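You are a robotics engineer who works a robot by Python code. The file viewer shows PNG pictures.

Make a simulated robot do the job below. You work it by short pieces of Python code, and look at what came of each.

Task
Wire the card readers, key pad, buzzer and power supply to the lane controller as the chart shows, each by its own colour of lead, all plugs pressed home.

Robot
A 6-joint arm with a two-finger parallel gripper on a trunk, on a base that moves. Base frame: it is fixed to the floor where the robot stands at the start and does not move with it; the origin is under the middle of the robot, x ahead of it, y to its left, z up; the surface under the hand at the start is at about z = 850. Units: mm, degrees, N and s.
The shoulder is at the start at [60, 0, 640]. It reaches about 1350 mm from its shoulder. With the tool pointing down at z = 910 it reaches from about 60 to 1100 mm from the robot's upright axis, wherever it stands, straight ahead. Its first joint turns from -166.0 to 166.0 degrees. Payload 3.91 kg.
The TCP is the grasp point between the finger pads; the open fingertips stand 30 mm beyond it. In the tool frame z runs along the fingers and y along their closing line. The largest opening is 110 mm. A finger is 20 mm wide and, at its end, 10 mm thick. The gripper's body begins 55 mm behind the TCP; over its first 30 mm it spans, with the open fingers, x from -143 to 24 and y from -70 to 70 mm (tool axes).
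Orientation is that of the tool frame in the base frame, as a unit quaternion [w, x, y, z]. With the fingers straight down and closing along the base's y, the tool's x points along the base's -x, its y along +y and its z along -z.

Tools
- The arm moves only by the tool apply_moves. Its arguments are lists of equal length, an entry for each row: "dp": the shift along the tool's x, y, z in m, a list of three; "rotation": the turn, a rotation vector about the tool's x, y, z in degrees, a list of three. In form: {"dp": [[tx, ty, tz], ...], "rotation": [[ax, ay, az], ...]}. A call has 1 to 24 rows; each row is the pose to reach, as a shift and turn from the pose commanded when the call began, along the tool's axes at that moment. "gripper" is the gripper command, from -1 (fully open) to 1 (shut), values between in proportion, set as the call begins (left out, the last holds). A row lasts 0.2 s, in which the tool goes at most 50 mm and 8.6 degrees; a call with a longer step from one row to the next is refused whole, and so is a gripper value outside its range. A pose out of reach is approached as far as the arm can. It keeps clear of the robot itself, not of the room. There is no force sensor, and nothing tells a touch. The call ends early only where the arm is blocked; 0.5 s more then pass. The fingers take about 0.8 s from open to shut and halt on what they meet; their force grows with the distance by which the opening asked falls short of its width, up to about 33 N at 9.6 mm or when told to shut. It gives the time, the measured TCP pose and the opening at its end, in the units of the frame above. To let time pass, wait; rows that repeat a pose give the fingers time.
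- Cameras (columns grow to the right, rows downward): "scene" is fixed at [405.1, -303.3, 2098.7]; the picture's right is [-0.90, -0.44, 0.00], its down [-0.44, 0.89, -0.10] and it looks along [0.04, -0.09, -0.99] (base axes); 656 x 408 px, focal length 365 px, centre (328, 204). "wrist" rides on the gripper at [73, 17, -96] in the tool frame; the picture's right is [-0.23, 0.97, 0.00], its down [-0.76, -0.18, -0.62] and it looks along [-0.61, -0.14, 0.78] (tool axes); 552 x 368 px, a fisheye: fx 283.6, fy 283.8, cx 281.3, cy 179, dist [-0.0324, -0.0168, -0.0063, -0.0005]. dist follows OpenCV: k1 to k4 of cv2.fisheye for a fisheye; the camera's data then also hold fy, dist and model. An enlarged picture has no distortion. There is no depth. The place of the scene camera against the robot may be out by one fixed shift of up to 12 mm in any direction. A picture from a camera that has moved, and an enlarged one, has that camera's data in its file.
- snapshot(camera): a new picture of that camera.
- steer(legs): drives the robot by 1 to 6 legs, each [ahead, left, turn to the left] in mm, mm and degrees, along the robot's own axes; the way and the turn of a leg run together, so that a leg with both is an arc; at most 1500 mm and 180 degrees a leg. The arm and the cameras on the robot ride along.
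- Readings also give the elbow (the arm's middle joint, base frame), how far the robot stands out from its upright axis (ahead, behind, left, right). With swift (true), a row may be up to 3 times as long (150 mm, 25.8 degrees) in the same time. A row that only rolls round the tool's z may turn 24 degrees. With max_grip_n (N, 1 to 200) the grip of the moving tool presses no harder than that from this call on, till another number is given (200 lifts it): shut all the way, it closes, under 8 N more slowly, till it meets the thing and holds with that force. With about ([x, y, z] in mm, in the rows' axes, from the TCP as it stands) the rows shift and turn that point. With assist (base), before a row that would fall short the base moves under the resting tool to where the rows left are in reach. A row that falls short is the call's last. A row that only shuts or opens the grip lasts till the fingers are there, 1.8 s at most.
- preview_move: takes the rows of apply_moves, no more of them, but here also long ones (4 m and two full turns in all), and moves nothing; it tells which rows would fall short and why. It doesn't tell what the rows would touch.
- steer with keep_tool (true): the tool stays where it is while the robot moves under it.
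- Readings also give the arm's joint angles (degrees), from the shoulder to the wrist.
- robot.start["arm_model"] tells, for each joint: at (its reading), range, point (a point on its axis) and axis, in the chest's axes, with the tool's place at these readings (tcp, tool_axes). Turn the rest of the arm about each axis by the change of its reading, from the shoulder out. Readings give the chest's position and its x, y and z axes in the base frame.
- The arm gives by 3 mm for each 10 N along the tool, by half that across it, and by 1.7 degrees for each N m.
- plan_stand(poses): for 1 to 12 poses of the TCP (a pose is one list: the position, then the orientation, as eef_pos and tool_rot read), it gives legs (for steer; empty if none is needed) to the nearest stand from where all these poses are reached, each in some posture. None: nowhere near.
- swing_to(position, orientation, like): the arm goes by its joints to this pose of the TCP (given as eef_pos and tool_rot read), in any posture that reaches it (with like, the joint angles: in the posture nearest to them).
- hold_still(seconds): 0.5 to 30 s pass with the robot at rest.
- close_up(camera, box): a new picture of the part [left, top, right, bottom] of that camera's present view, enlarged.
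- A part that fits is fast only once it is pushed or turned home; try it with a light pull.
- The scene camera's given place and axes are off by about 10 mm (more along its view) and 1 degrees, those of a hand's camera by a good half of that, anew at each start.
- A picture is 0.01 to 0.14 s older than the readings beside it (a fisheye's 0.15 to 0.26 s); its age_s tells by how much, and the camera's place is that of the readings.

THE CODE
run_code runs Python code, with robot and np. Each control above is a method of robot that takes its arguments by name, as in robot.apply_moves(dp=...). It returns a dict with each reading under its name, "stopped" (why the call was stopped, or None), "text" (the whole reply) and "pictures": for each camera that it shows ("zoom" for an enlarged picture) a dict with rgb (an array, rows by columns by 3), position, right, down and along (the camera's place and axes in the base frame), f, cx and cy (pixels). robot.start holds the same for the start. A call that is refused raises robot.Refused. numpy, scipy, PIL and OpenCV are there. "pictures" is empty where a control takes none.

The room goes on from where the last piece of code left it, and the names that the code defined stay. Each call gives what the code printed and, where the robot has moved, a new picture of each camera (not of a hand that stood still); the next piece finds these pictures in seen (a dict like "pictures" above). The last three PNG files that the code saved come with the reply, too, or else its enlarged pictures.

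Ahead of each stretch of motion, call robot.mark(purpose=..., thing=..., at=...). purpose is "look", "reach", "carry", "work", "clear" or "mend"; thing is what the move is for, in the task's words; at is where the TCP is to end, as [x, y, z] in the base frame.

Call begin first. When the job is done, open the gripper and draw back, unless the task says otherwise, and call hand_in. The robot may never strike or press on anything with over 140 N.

Request:
begin()

```text
The code runs in /workdir/runs/start0.
t: 0.0
eef_pos: [251.8, -538.4, 1123.4]
tool_rot: [-0.001, 0.0, 1.0, 0.0]
finger_gap: 110.4
joint angles: [70.6, -1.8, 0.0, 86.5, 0.0, 95.2, -70.6]
elbow: [67.7, -27.3, 1235.0]
robot x, y, heading: [-0.2, -0.0, 0.1]
stands out: [396.0, 305.0, 305.0, 608.0]
chest position: [61.1, -0.9, 639.6]
chest axes: [[1.0, 0.0, -0.0016], [0.0, 1.0, 0.0018], [0.0016, -0.0018, 1.0]]
at 0 s; pictures: scene, wrist
```

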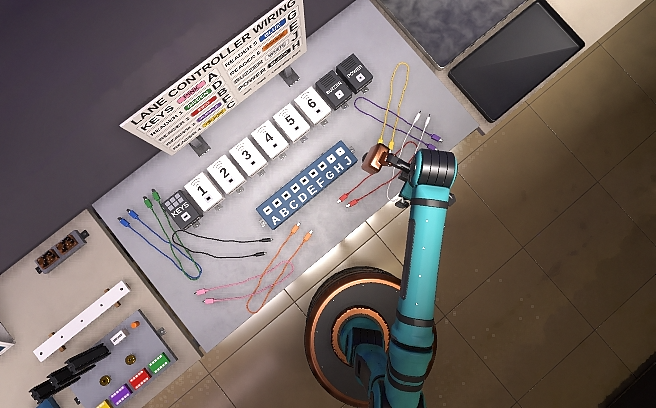

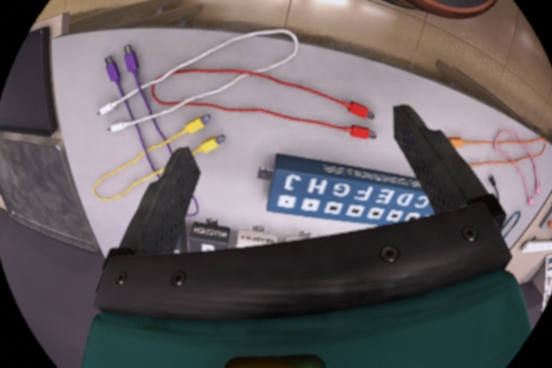

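```python
from PIL import Image
import cv2
print({k:(v if k not in('pictures',) else None) for k,v in robot.start.items()})
for k,p in robot.start['pictures'].items():
    print(k,{a:b for a,b in p.items() if a!='rgb'})
r=robot.close_up(camera='scene',box=[110,0,330,160])
print(r['text'])
Image.fromarray(r['pictures']['zoom']['rgb']).save('a.png')
print(r['pictures']['zoom']['rgb'].shape)
```

```text
{'stopped': None, 'text': 't: 0.0\neef_pos: [251.8, -538.4, 1123.4]\ntool_rot: [-0.001, 0.0, 1.0, 0.0]\nfinger_gap: 110.4\njoint angles: [70.6, -1.8, 0.0, 86.5, 0.0, 95.2, -70.6]\nelbow: [67.7, -27.3, 1235.0]\nrobot x, y, heading: [-0.2, -0.0, 0.1]\nstands out: [396.0, 305.0, 305.0, 608.0]\nchest position: [61.1, -0.9, 639.6]\nchest axes: [[1.0, 0.0, -0.0016], [0.0, 1.0, 0.0018], [0.0016, -0.0018, 1.0]]', 't': 0.0, 'eef_pos': [251.8, -538.4, 1123.4], 'tool_rot': [-0.001, 0.0, 1.0, 0.0], 'finger_gap': 110.4, 'joint angles': [70.6, -1.8, 0.0, 86.5, 0.0, 95.2, -70.6], 'elbow': [67.7, -27.3, 1235.0], 'robot x, y, heading': [-0.2, -0.0, 0.1], 'stands out': [396.0, 305.0, 305.0, 608.0], 'chest position': [61.1, -0.9, 639.6], 'chest axes': [[1.0, 0.0, -0.0016], [0.0, 1.0, 0.0018], [0.0016, -0.0018, 1.0]], 'pictures': None, 'arm_model': {'at': [70.56, -1.76, 0.0, 86.45, 0.01, 95.22, -70.6], 'range': [[-164.0, 164.0], [-84.0, 118.0], [0.0, 0.0], [2.0, 147.0], [-164.0, 164.0], [-115.0, 115.0], [-172.0, 172.0]], 'point': [[-0.8, 0.9, -149.4], [-1.0, 1.2, 0.6], [-3.1, 6.6, 178.4], [7.4, -24.2, 594.6], [63.9, -184.4, 657.3], [187.1, -533.7, 692.5], [187.3, -534.0, 622.5]], 'axis': [[0.0016, -0.0018, -1.0], [0.943, 0.3328, 0.0009], [0.0, 0.0, 0.0], [0.943, 0.3328, 0.0009], [0.3312, -0.9388, 0.0948], [0.943, 0.3328, 0.001], [0.0022, -0.0033, -1.0]], 'slides': [False, False, False, False,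 False, False, False], 'tcp': [187.6, -534.4, 487.5], 'tool_axes': [[-1.0, -0.0007, -0.0022], [-0.0007, 1.0, -0.0033], [0.0022, -0.0033, -1.0]]}}
scene {'position': array([ 405.1, -303.3, 2098.7]), 'right': array([-0.8958, -0.4444,  0.    ]), 'down': array([-0.4422,  0.8913, -0.1007]), 'along': array([ 0.0447, -0.0902, -0.9949]), 'f': 364.6, 'cx': 328.0, 'cy': 204.0, 'age_s': 0.037}
wrist {'position': array([ 180. , -522.6, 1219.1]), 'right': array([0.2265, 0.974 , 0.0011]), 'down': array([ 0.763 , -0.1782,  0.6213]), 'along': array([ 0.6053, -0.1399, -0.7836]), 'f': 283.6, 'cx': 281.3, 'cy': 179.0, 'fy': 283.8, 'dist': array([-0.0324, -0.0168, -0.0063, -0.0005]), 'model': 'fisheye', 'age_s': 0.216}
2.55 times; it has an f, cx and cy of its own
(408, 656, 3)
at 0 s; pictures: a.png
```

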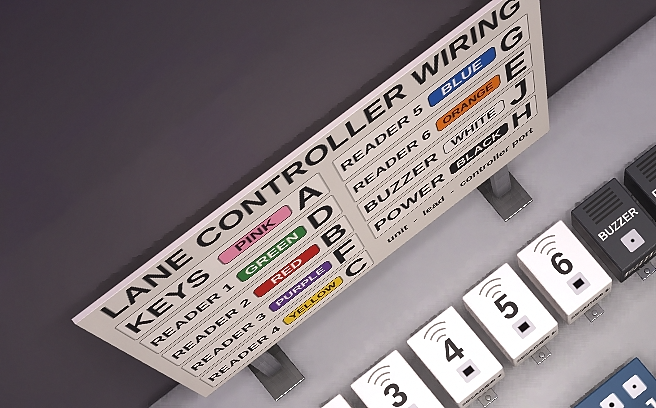

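```python
def zoom(cam,box,name=None,up=1):
    r=robot.close_up(camera=cam,box=list(box))
    p=r['pictures']['zoom']
    if name:
        im=Image.fromarray(p['rgb'])
        if up!=1: im=im.resize((int(im.width*up),int(im.height*up)),Image.LANCZOS)
        im.save(name)
    return p
z1=zoom('scene',[130,20,310,150],'a.png',2)
z2=zoom('scene',[160,115,320,235],'b.png',2)
z3=zoom('scene',[245,125,385,235],'c.png',2)
```

```text
at 0 s; pictures: a.png, b.png, c.png
```

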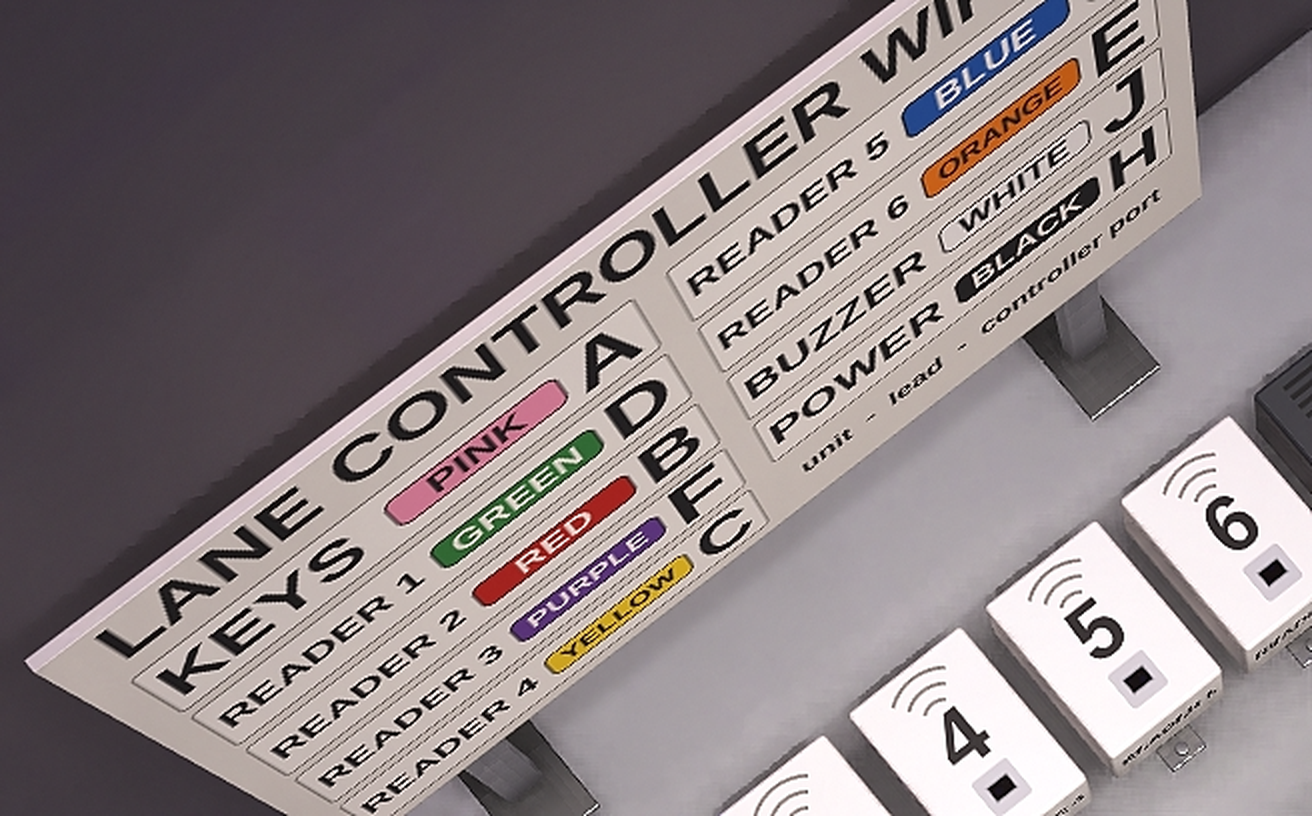

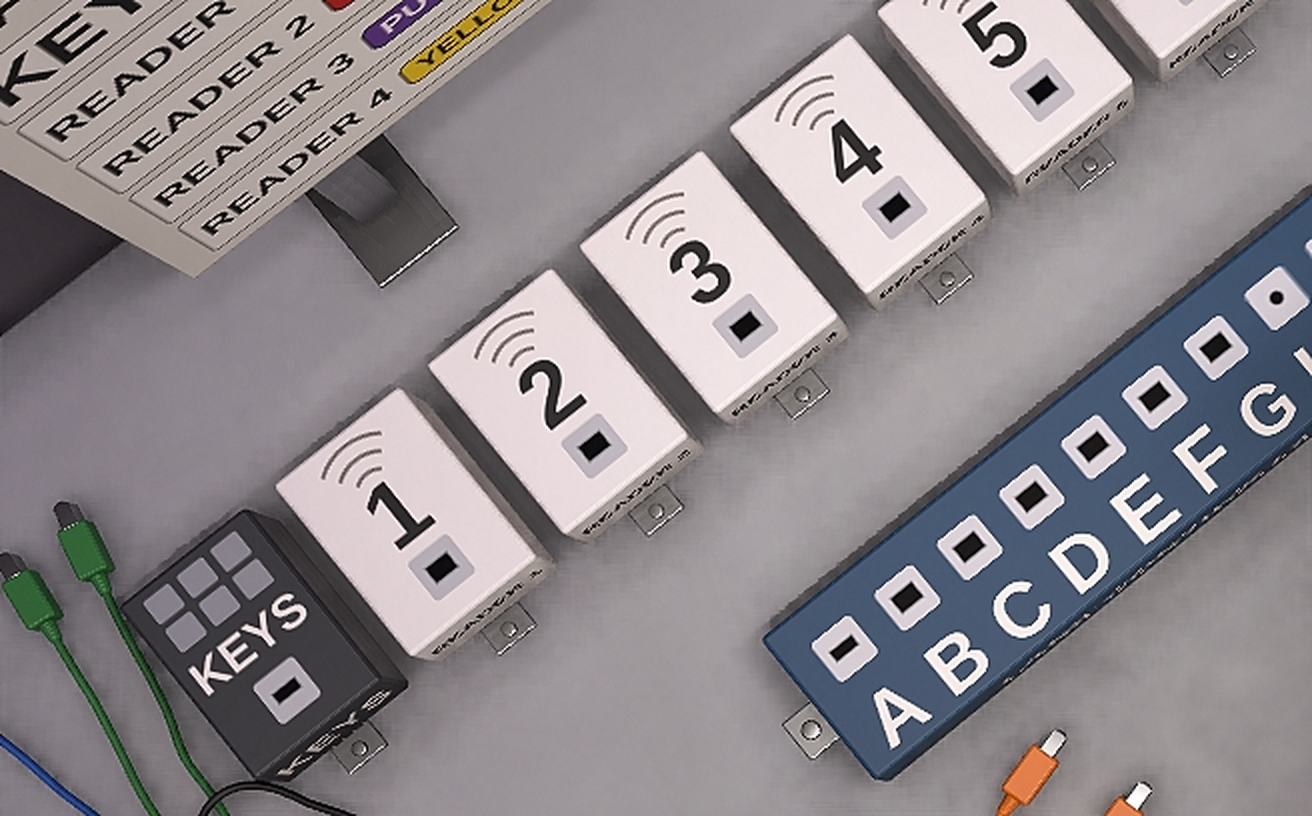

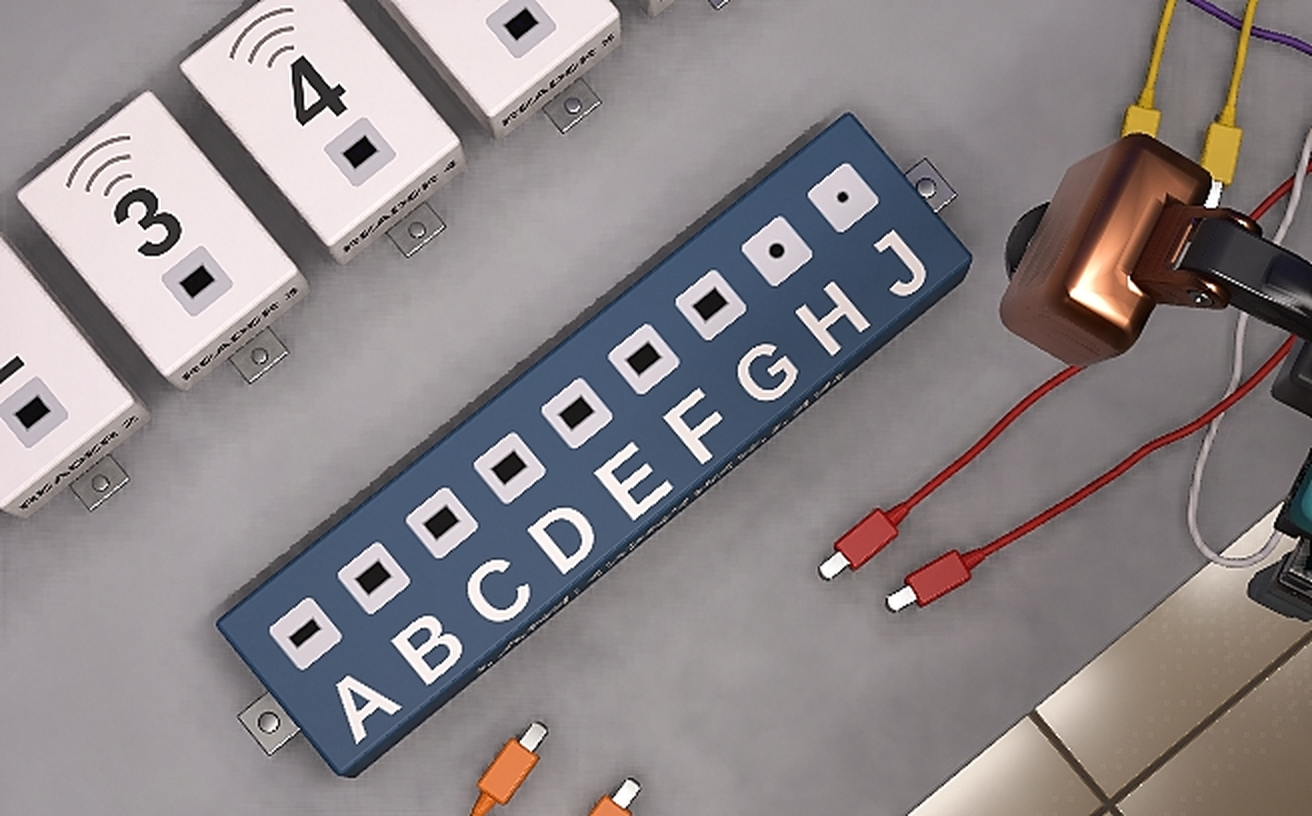

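```python
z4=zoom('scene',[105,175,285,295],'a.png',2)
z5=zoom('scene',[180,210,340,320],'b.png',2)
z6=zoom('scene',[310,45,480,185],'c.png',2)
```

```text
at 0 s; pictures: a.png, b.png, c.png
```

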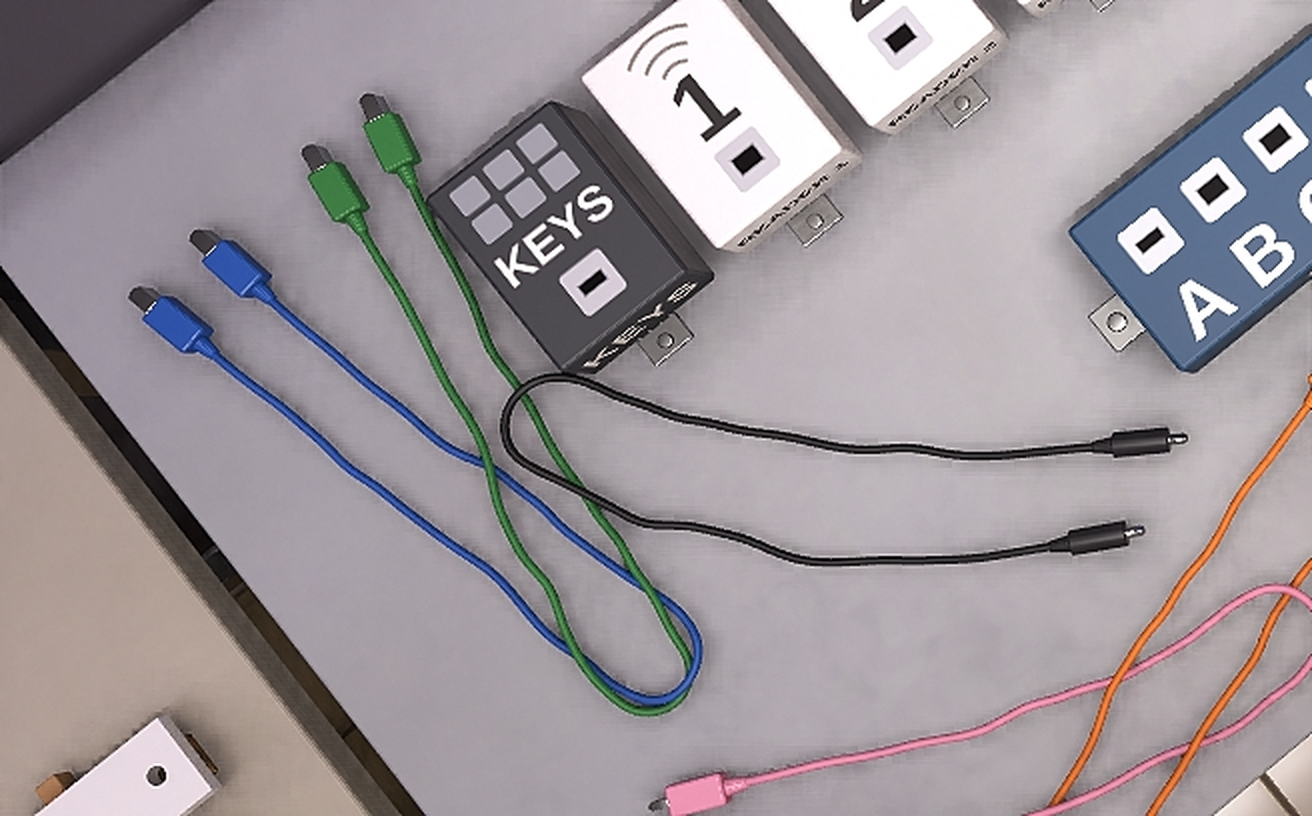

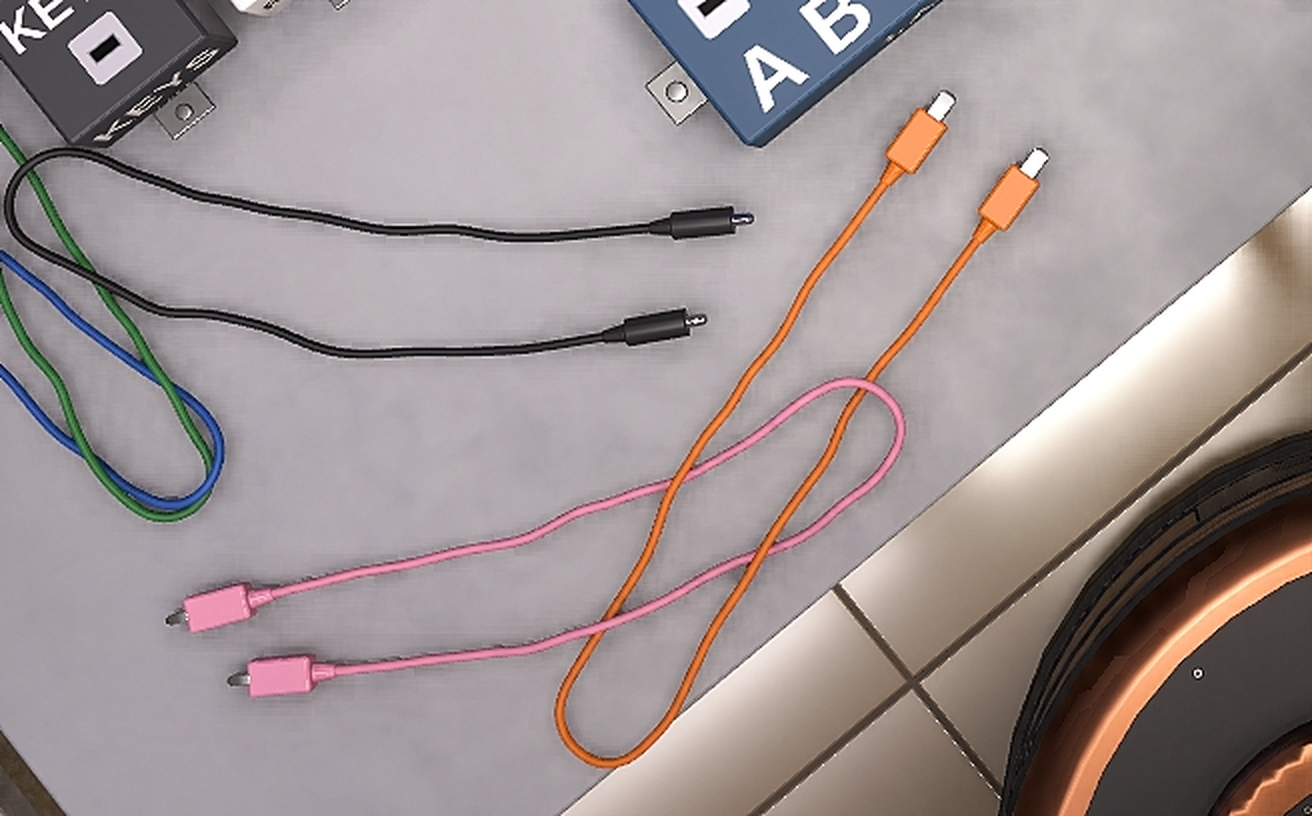

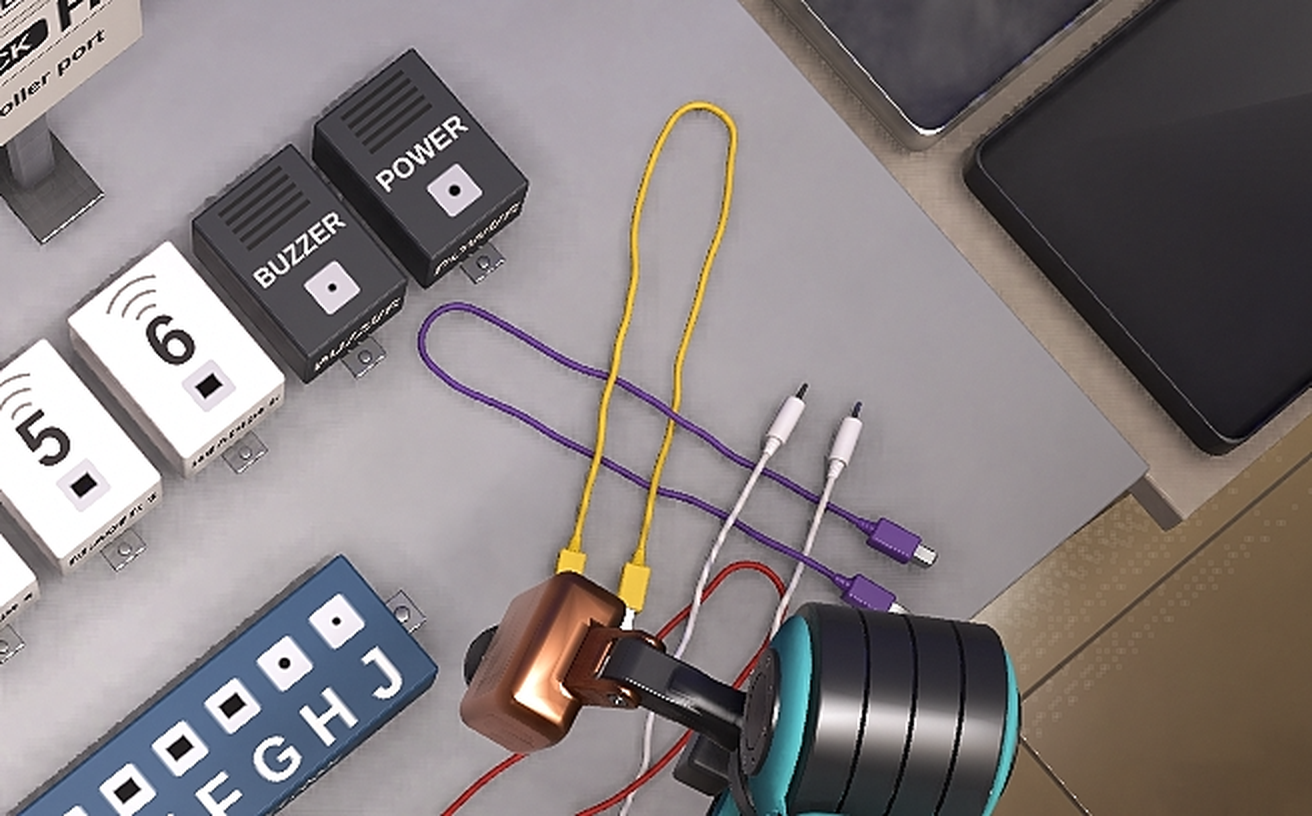

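```python
import numpy as np, cv2
from scipy.spatial.transform import Rotation as Rot
np.set_printoptions(precision=2,suppress=True,linewidth=160)
def camR(p): 
    M=np.array([p['right'],p['down'],p['along']]).T
    u,s,vt=np.linalg.svd(M); return u@vt
def proj(p,X):
    X=np.atleast_2d(X); c=(X-p['position'])@camR(p)
    if p.get('model')=='fisheye':
        r=np.hypot(c[:,0],c[:,1]); th=np.arctan2(r,c[:,2]); k=p['dist']
        td=th*(1+k[0]*th**2+k[1]*th**4+k[2]*th**6+k[3]*th**8)
        s=td/np.maximum(r,1e-9)
        return np.c_[p['cx']+p['f']*s*c[:,0],p['cy']+p['fy']*s*c[:,1]]
    return np.c_[p['cx']+p['f']*c[:,0]/c[:,2],p['cy']+p['f']*c[:,1]/c[:,2]]
def ray(p,uv):
    uv=np.atleast_2d(np.array(uv,float))
    if p.get('model')=='fisheye':
        x=(uv[:,0]-p['cx'])/p['f']; y=(uv[:,1]-p['cy'])/p['fy']; td=np.hypot(x,y); th=td.copy(); k=p['dist']
        for i in range(30):
            th=td/(1+k[0]*th**2+k[1]*th**4+k[2]*th**6+k[3]*th**8)
        s=np.sin(th)/np.maximum(td,1e-9); c=np.c_[x*s,y*s,np.cos(th)]
    else:
        c=np.c_[(uv[:,0]-p['cx'])/p['f'],(uv[:,1]-p['cy'])/p['f'],np.ones(len(uv))]
    c/=np.linalg.norm(c,axis=1)[:,None]
    return c@camR(p).T
def onz(p,uv,z):
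    d=ray(p,uv); t=(z-p['position'][2])/d[:,2]
    return p['position']+d*t[:,None]
print({a:b for a,b in z3.items() if a!='rgb'})
S0=robot.start['pictures']['scene']
print('A,J',onz(z3,np.array([[305,633],[842,197]])/2,885))
print('keys,5',onz(z2,np.array([[287,691],[1042,90]])/2,890))
print('power',onz(z6,np.array([[455,190]])/2,890))
print('table',onz(S0,[[92,204],[203,353],[478,125],[370,0],[280,290]],850))
zp=zoom('scene',[190,280,230,312],'a.png',1.5)
zq=zoom('scene',[280,215,325,250],'b.png',1.5)
zr=zoom('scene',[255,190,300,220],'c.png',1.5)
```

```text
{'position': array([ 405.1, -303.3, 2098.7]), 'right': array([-0.9 , -0.44,  0.  ]), 'down': array([-0.44,  0.89, -0.1 ]), 'along': array([ 0.04, -0.09, -0.99]), 'f': 1352.5, 'cx': 376.2, 'cy': 293.0, 'age_s': 0.037}
A,J [[ 630.64 -304.77  885.  ]
 [ 502.45 -591.85  885.  ]]
keys,5 [[ 863.83 -165.26  890.  ]
 [ 669.84 -597.8   890.  ]]
power [[ 553.79 -855.79  890.  ]]
table [[ 1188.98   -55.47   850.  ]
 [  611.37   210.6    850.  ]
 [  112.5   -901.49   850.  ]
 [  656.46 -1154.86   850.  ]
 [  476.64   -84.45   850.  ]]
at 0 s; pictures: a.png, b.png, c.png
```

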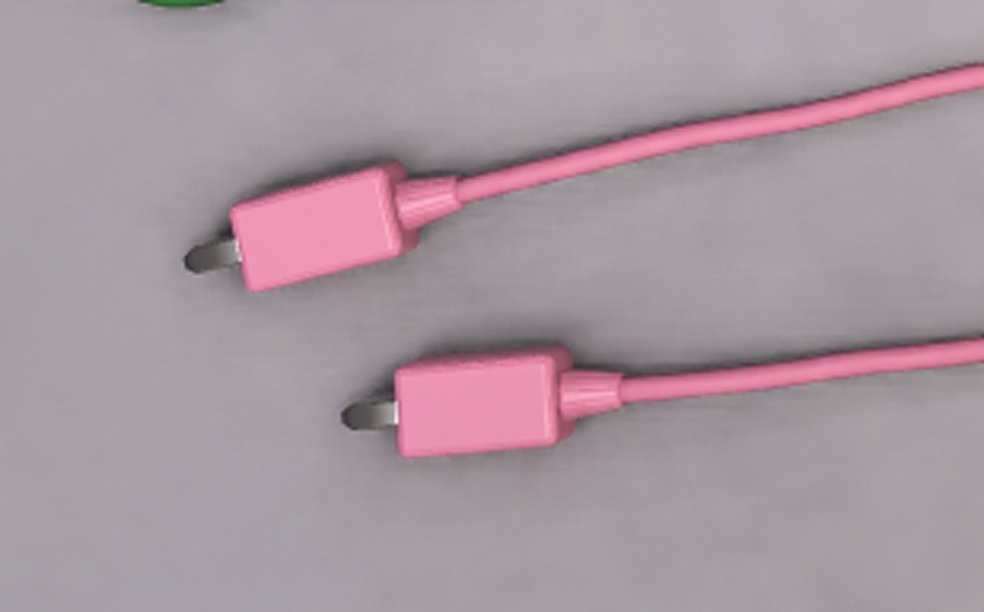

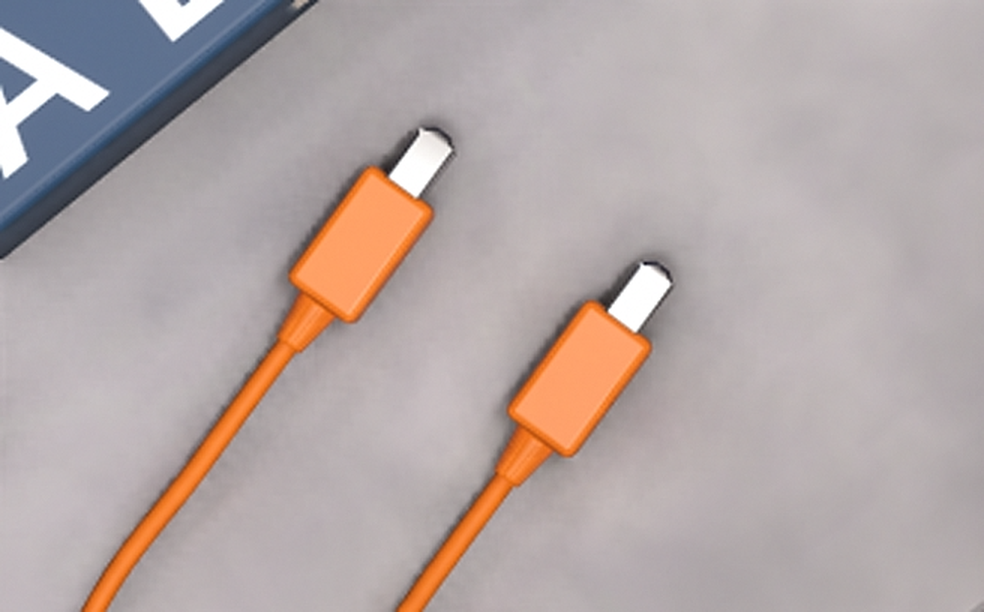

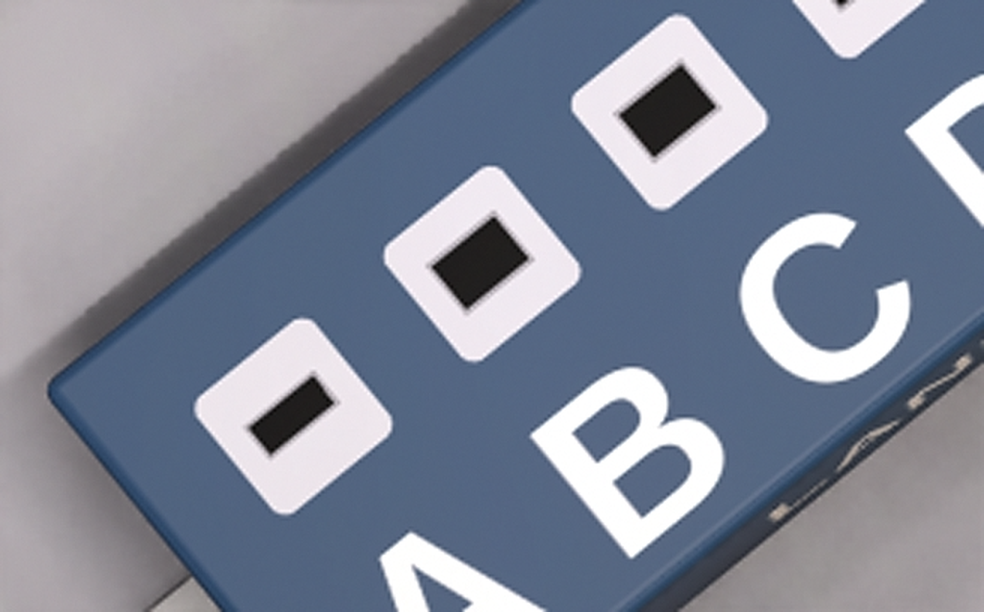

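```python
w1=zoom('wrist',[325,90,395,150],'a.png',2)
w2=zoom('wrist',[160,100,240,165],'b.png',2)
w3=zoom('wrist',[85,35,175,140],'c.png',2)
print({a:b for a,b in w1.items() if a!='rgb'})
```

```text
{'position': array([ 180. , -522.6, 1219.1]), 'right': array([0.23, 0.97, 0.  ]), 'down': array([ 0.76, -0.18,  0.62]), 'along': array([ 0.61, -0.14, -0.78]), 'f': 1909.9, 'cx': -298.1, 'cy': 706.8, 'age_s': 0.216}
at 0 s; pictures: a.png, b.png, c.png
```

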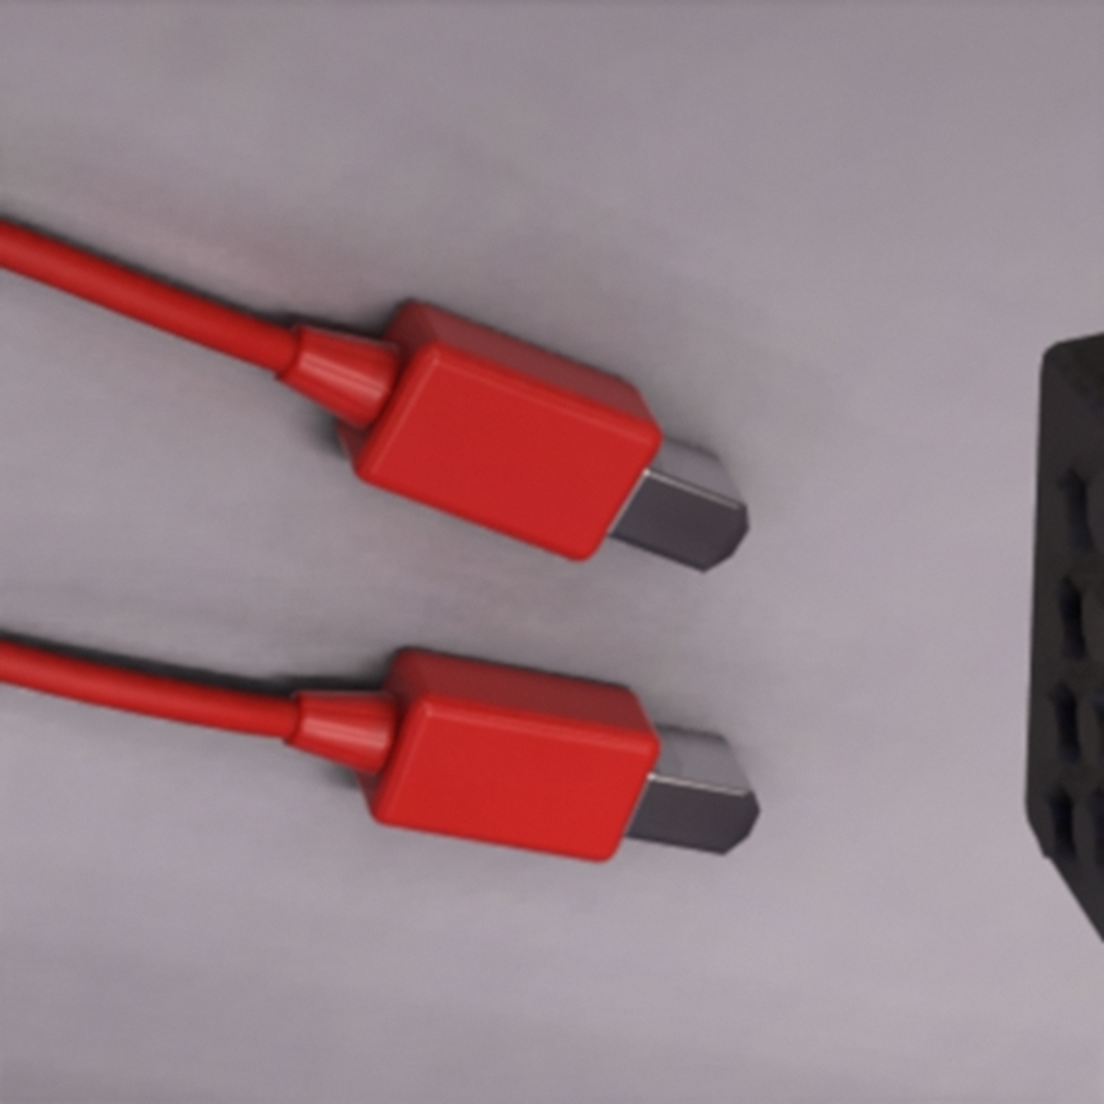

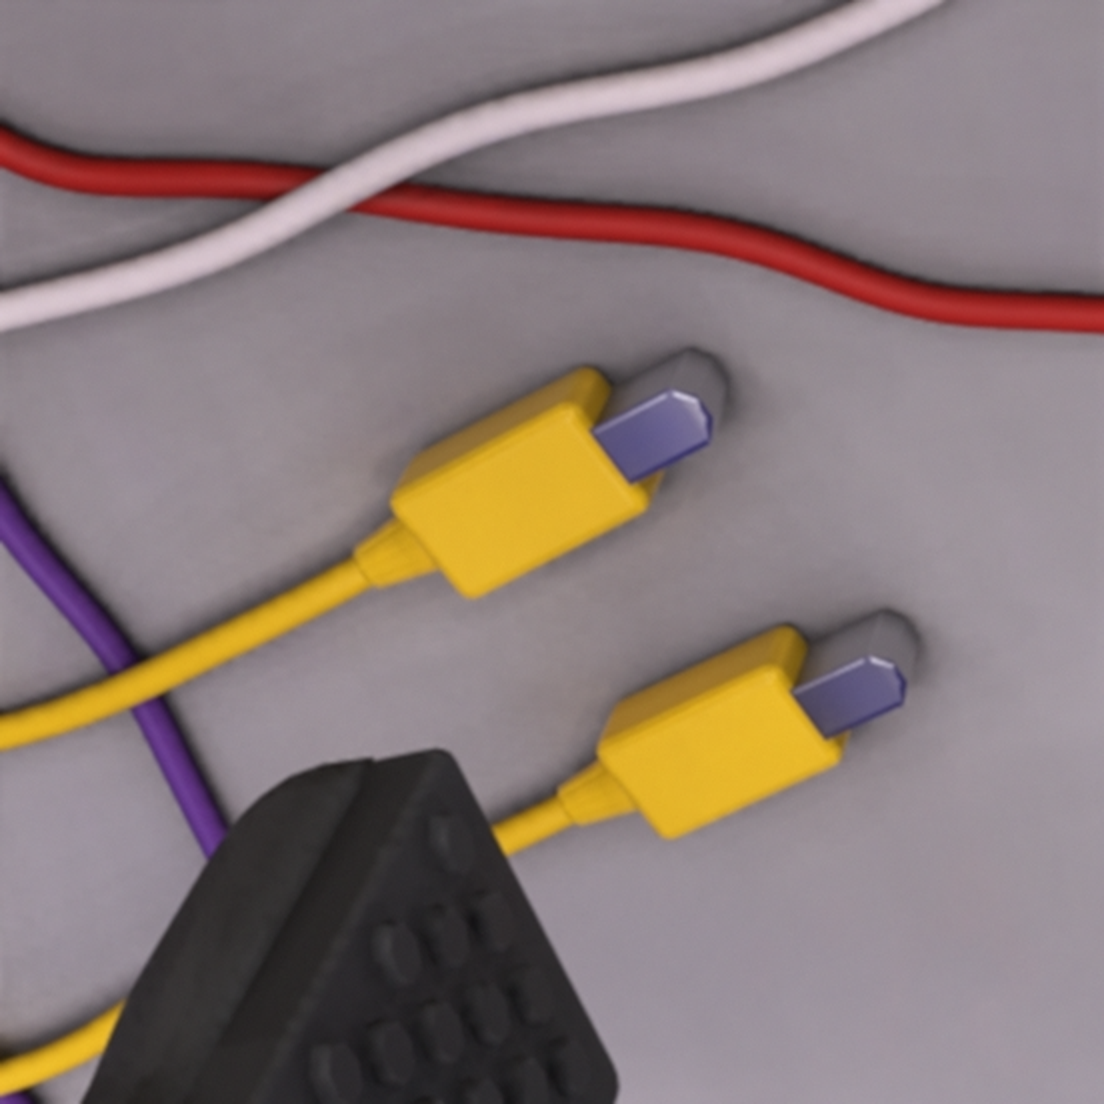

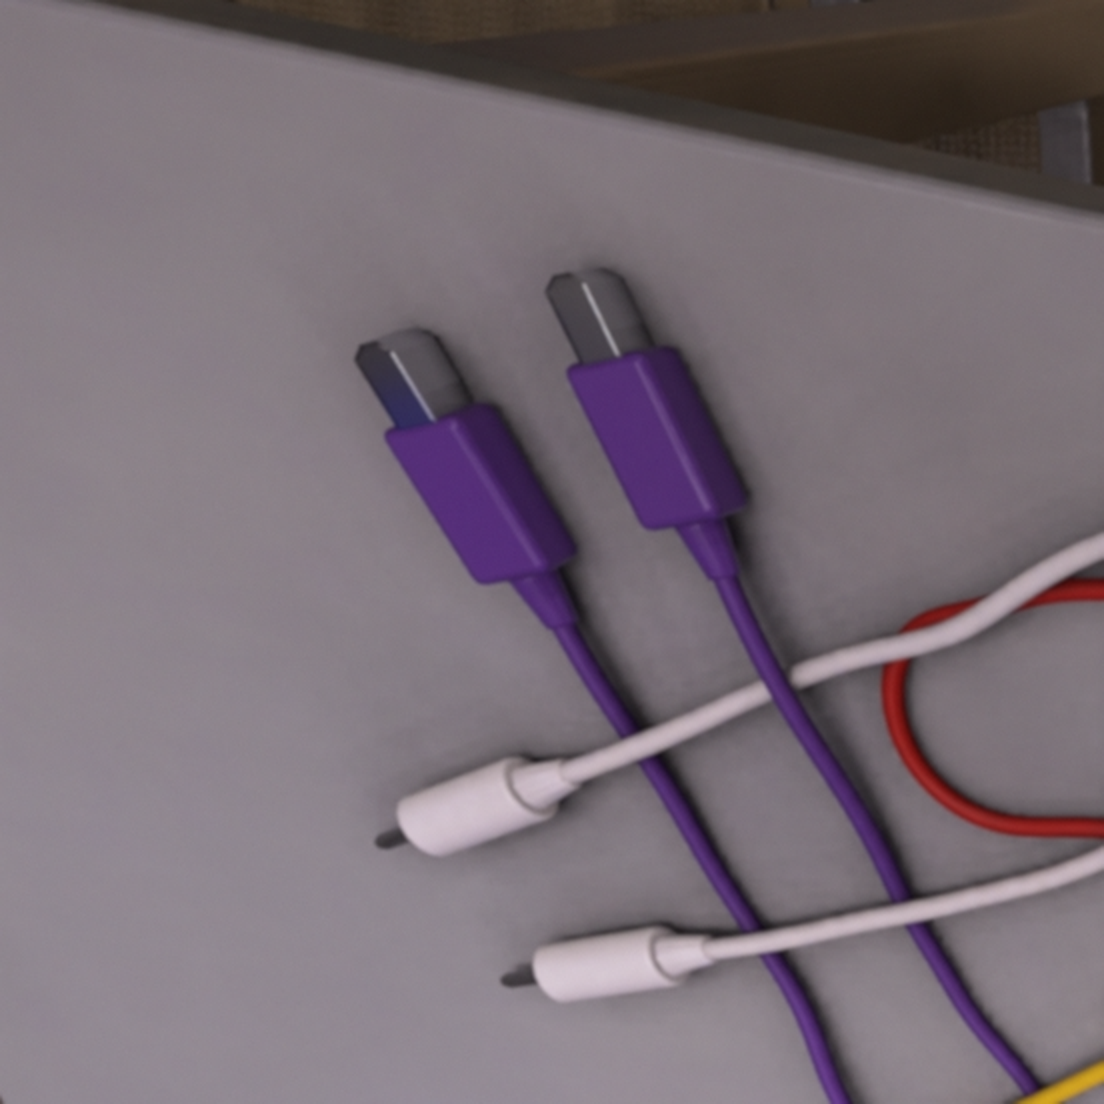

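```python
from PIL import ImageDraw
ang=np.arctan2(-591.85+304.77,502.45-630.64)
U=np.array([np.cos(ang),np.sin(ang),0]); V=np.array([-np.sin(ang),np.cos(ang),0]); Z=np.array([0,0,1.])
O=np.array([566.5,-448.3,0])
BR=np.array([U,V,Z]).T
def b2w(b): return O+np.asarray(b,float)@BR.T
def w2b(w): return (np.asarray(w,float)-O)@BR
print(np.degrees(ang),U,V,'robot',w2b([0,0,0]))
def warp(p,u0,u1,v0,v1,z,s):
    uu,vv=np.meshgrid(np.arange(u0,u1,1/s),np.arange(v1,v0,-1/s))
    X=b2w(np.c_[uu.ravel(),vv.ravel(),np.full(uu.size,z)])
    q=proj(p,X).astype(np.float32).reshape(uu.shape+(2,))
    im=cv2.remap(p['rgb'],q[...,0]-.5,q[...,1]-.5,cv2.INTER_CUBIC)
    h,w=p['rgb'].shape[:2]
    m=(q[...,0]>2)&(q[...,0]<w-2)&(q[...,1]>2)&(q[...,1]<h-2)
    return im,m
def grid(im,u0,u1,v0,v1,s,step=50):
    im=Image.fromarray(im); d=ImageDraw.Draw(im,'RGBA')
    for u in np.arange(np.ceil(u0/step)*step,u1,step):
        d.line([((u-u0)*s,0),((u-u0)*s,im.height)],fill=(0,255,255,70)); d.text(((u-u0)*s+2,2),'%d'%u,fill=(255,255,0,255))
    for v in np.arange(np.ceil(v0/step)*step,v1,step):
        d.line([(0,(v1-v)*s),(im.width,(v1-v)*s)],fill=(0,255,255,70)); d.text((2,(v1-v)*s+2),'%d'%v,fill=(255,255,0,255))
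    return im
def smap(u0=-660,u1=660,v0=-330,v1=420,z=856,s=1.3,name='a.png',tile=330,step=50):
    out=None
    for a in np.arange(u0,u1,tile):
        for b in np.arange(v0,v1,tile):
            c=b2w([[a,b,z],[min(a+tile,u1),b,z],[a,min(b+tile,v1),z],[min(a+tile,u1),min(b+tile,v1),z]])
            q=proj(SC,c); box=[max(0,q[:,0].min()-2),max(0,q[:,1].min()-2),min(656,q[:,0].max()+2),min(408,q[:,1].max()+2)]
            p=zoom('scene',[float(x) for x in box]); p=fixscene(p)
            im,m=warp(p,u0,u1,v0,v1,z,s)
            if out is None: out=np.zeros_like(im)
            out[m]=im[m]
    g=grid(out,u0,u1,v0,v1,s,step); g.save(name); return out
SC=dict(S0)
def fixscene(p): return p
M0=smap()
```

```text
-114.06222284647943 [-0.41 -0.91  0.  ] [ 0.91 -0.41  0.  ] robot [-178.37 -700.06    0.  ]
at 0 s; pictures: a.png
```

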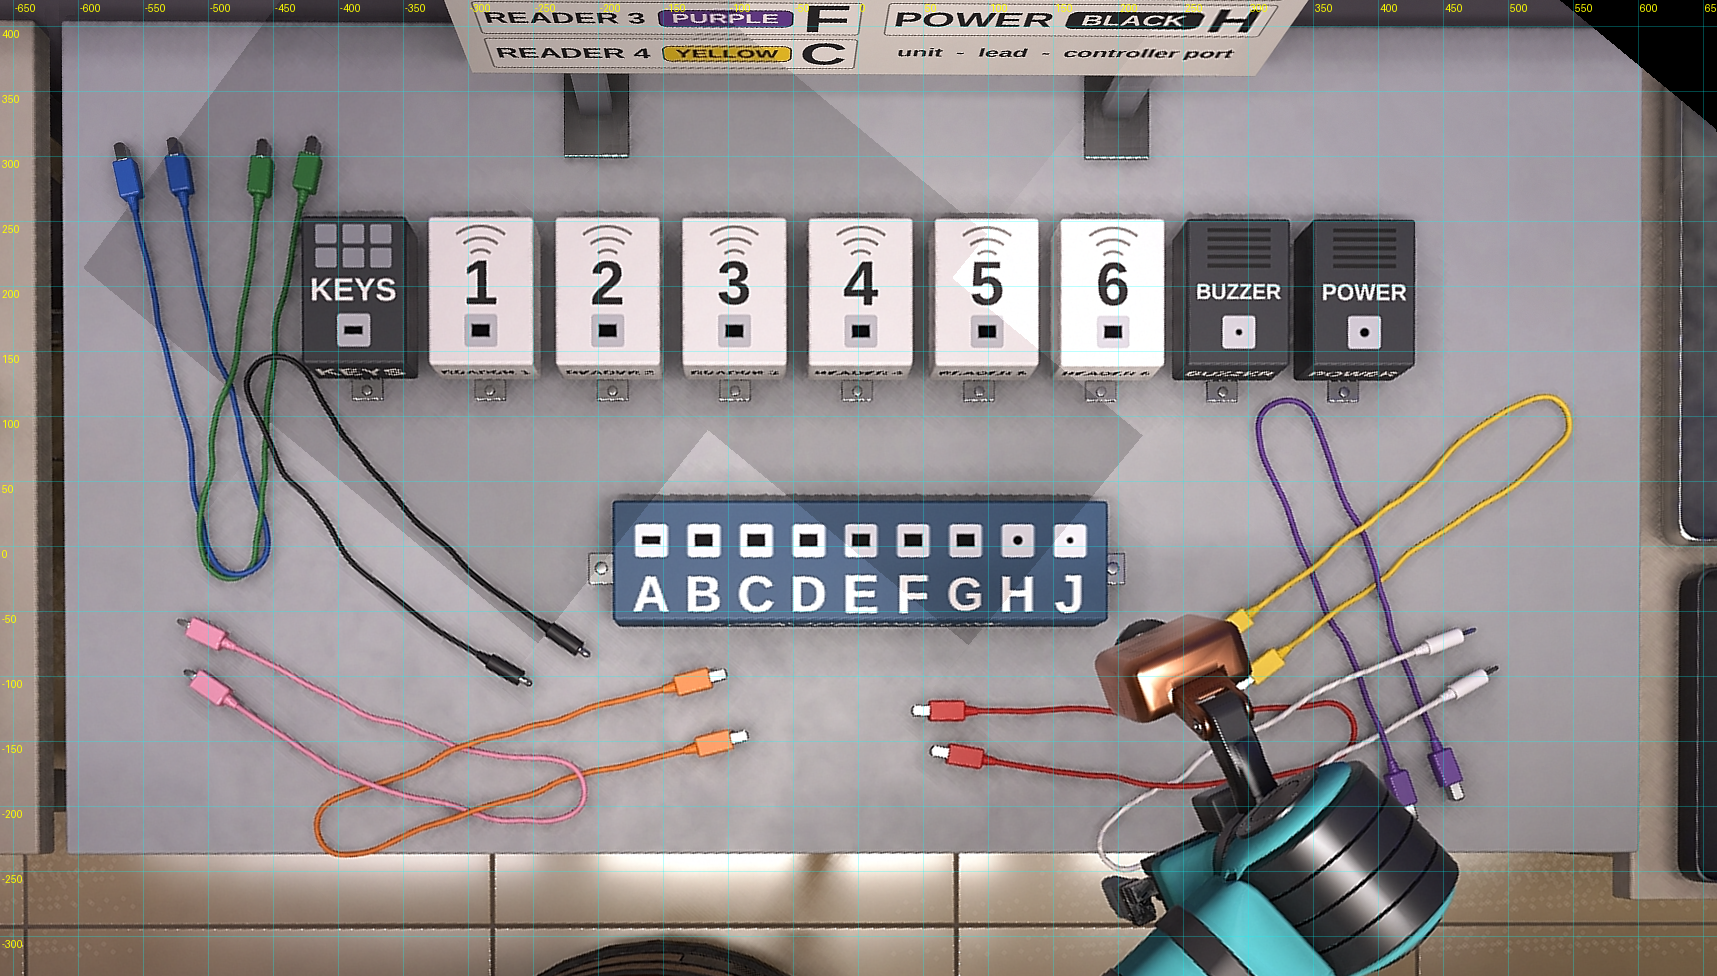

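```python
def q2R(q): return Rot.from_quat([q[1],q[2],q[3],q[0]]).as_matrix()
def R2q(R): 
    q=Rot.from_matrix(R).as_quat(); return [float(q[3]),float(q[0]),float(q[1]),float(q[2])]
g1=zoom('scene',[350,125,470,215])
im=Image.fromarray(g1['rgb']).resize((1312,816),Image.LANCZOS); d=ImageDraw.Draw(im)
P0=np.array(robot.start['eef_pos']); R0=q2R(robot.start['tool_rot'])
for pt in [(0,0,0),(0,55,30),(0,-55,30),(73,17,-96),(-143,0,-55),(-143,0,-85),(0,0,-135),(24,70,-55),(-24,70,-55),(0,0,-205)]:
    q=proj(g1,P0+R0@np.array(pt))[0]*2; d.ellipse([q[0]-3,q[1]-3,q[0]+3,q[1]+3],fill=(0,255,0)); d.text((q[0]+5,q[1]),str(pt),fill=(255,255,0))
im.save('a.png')
w4=zoom('wrist',[70,90,520,368],'b.png',1)
w5=zoom('wrist',[370,90,500,230],'c.png',1.5)
```

```text
at 0 s; pictures: a.png, b.png, c.png
```

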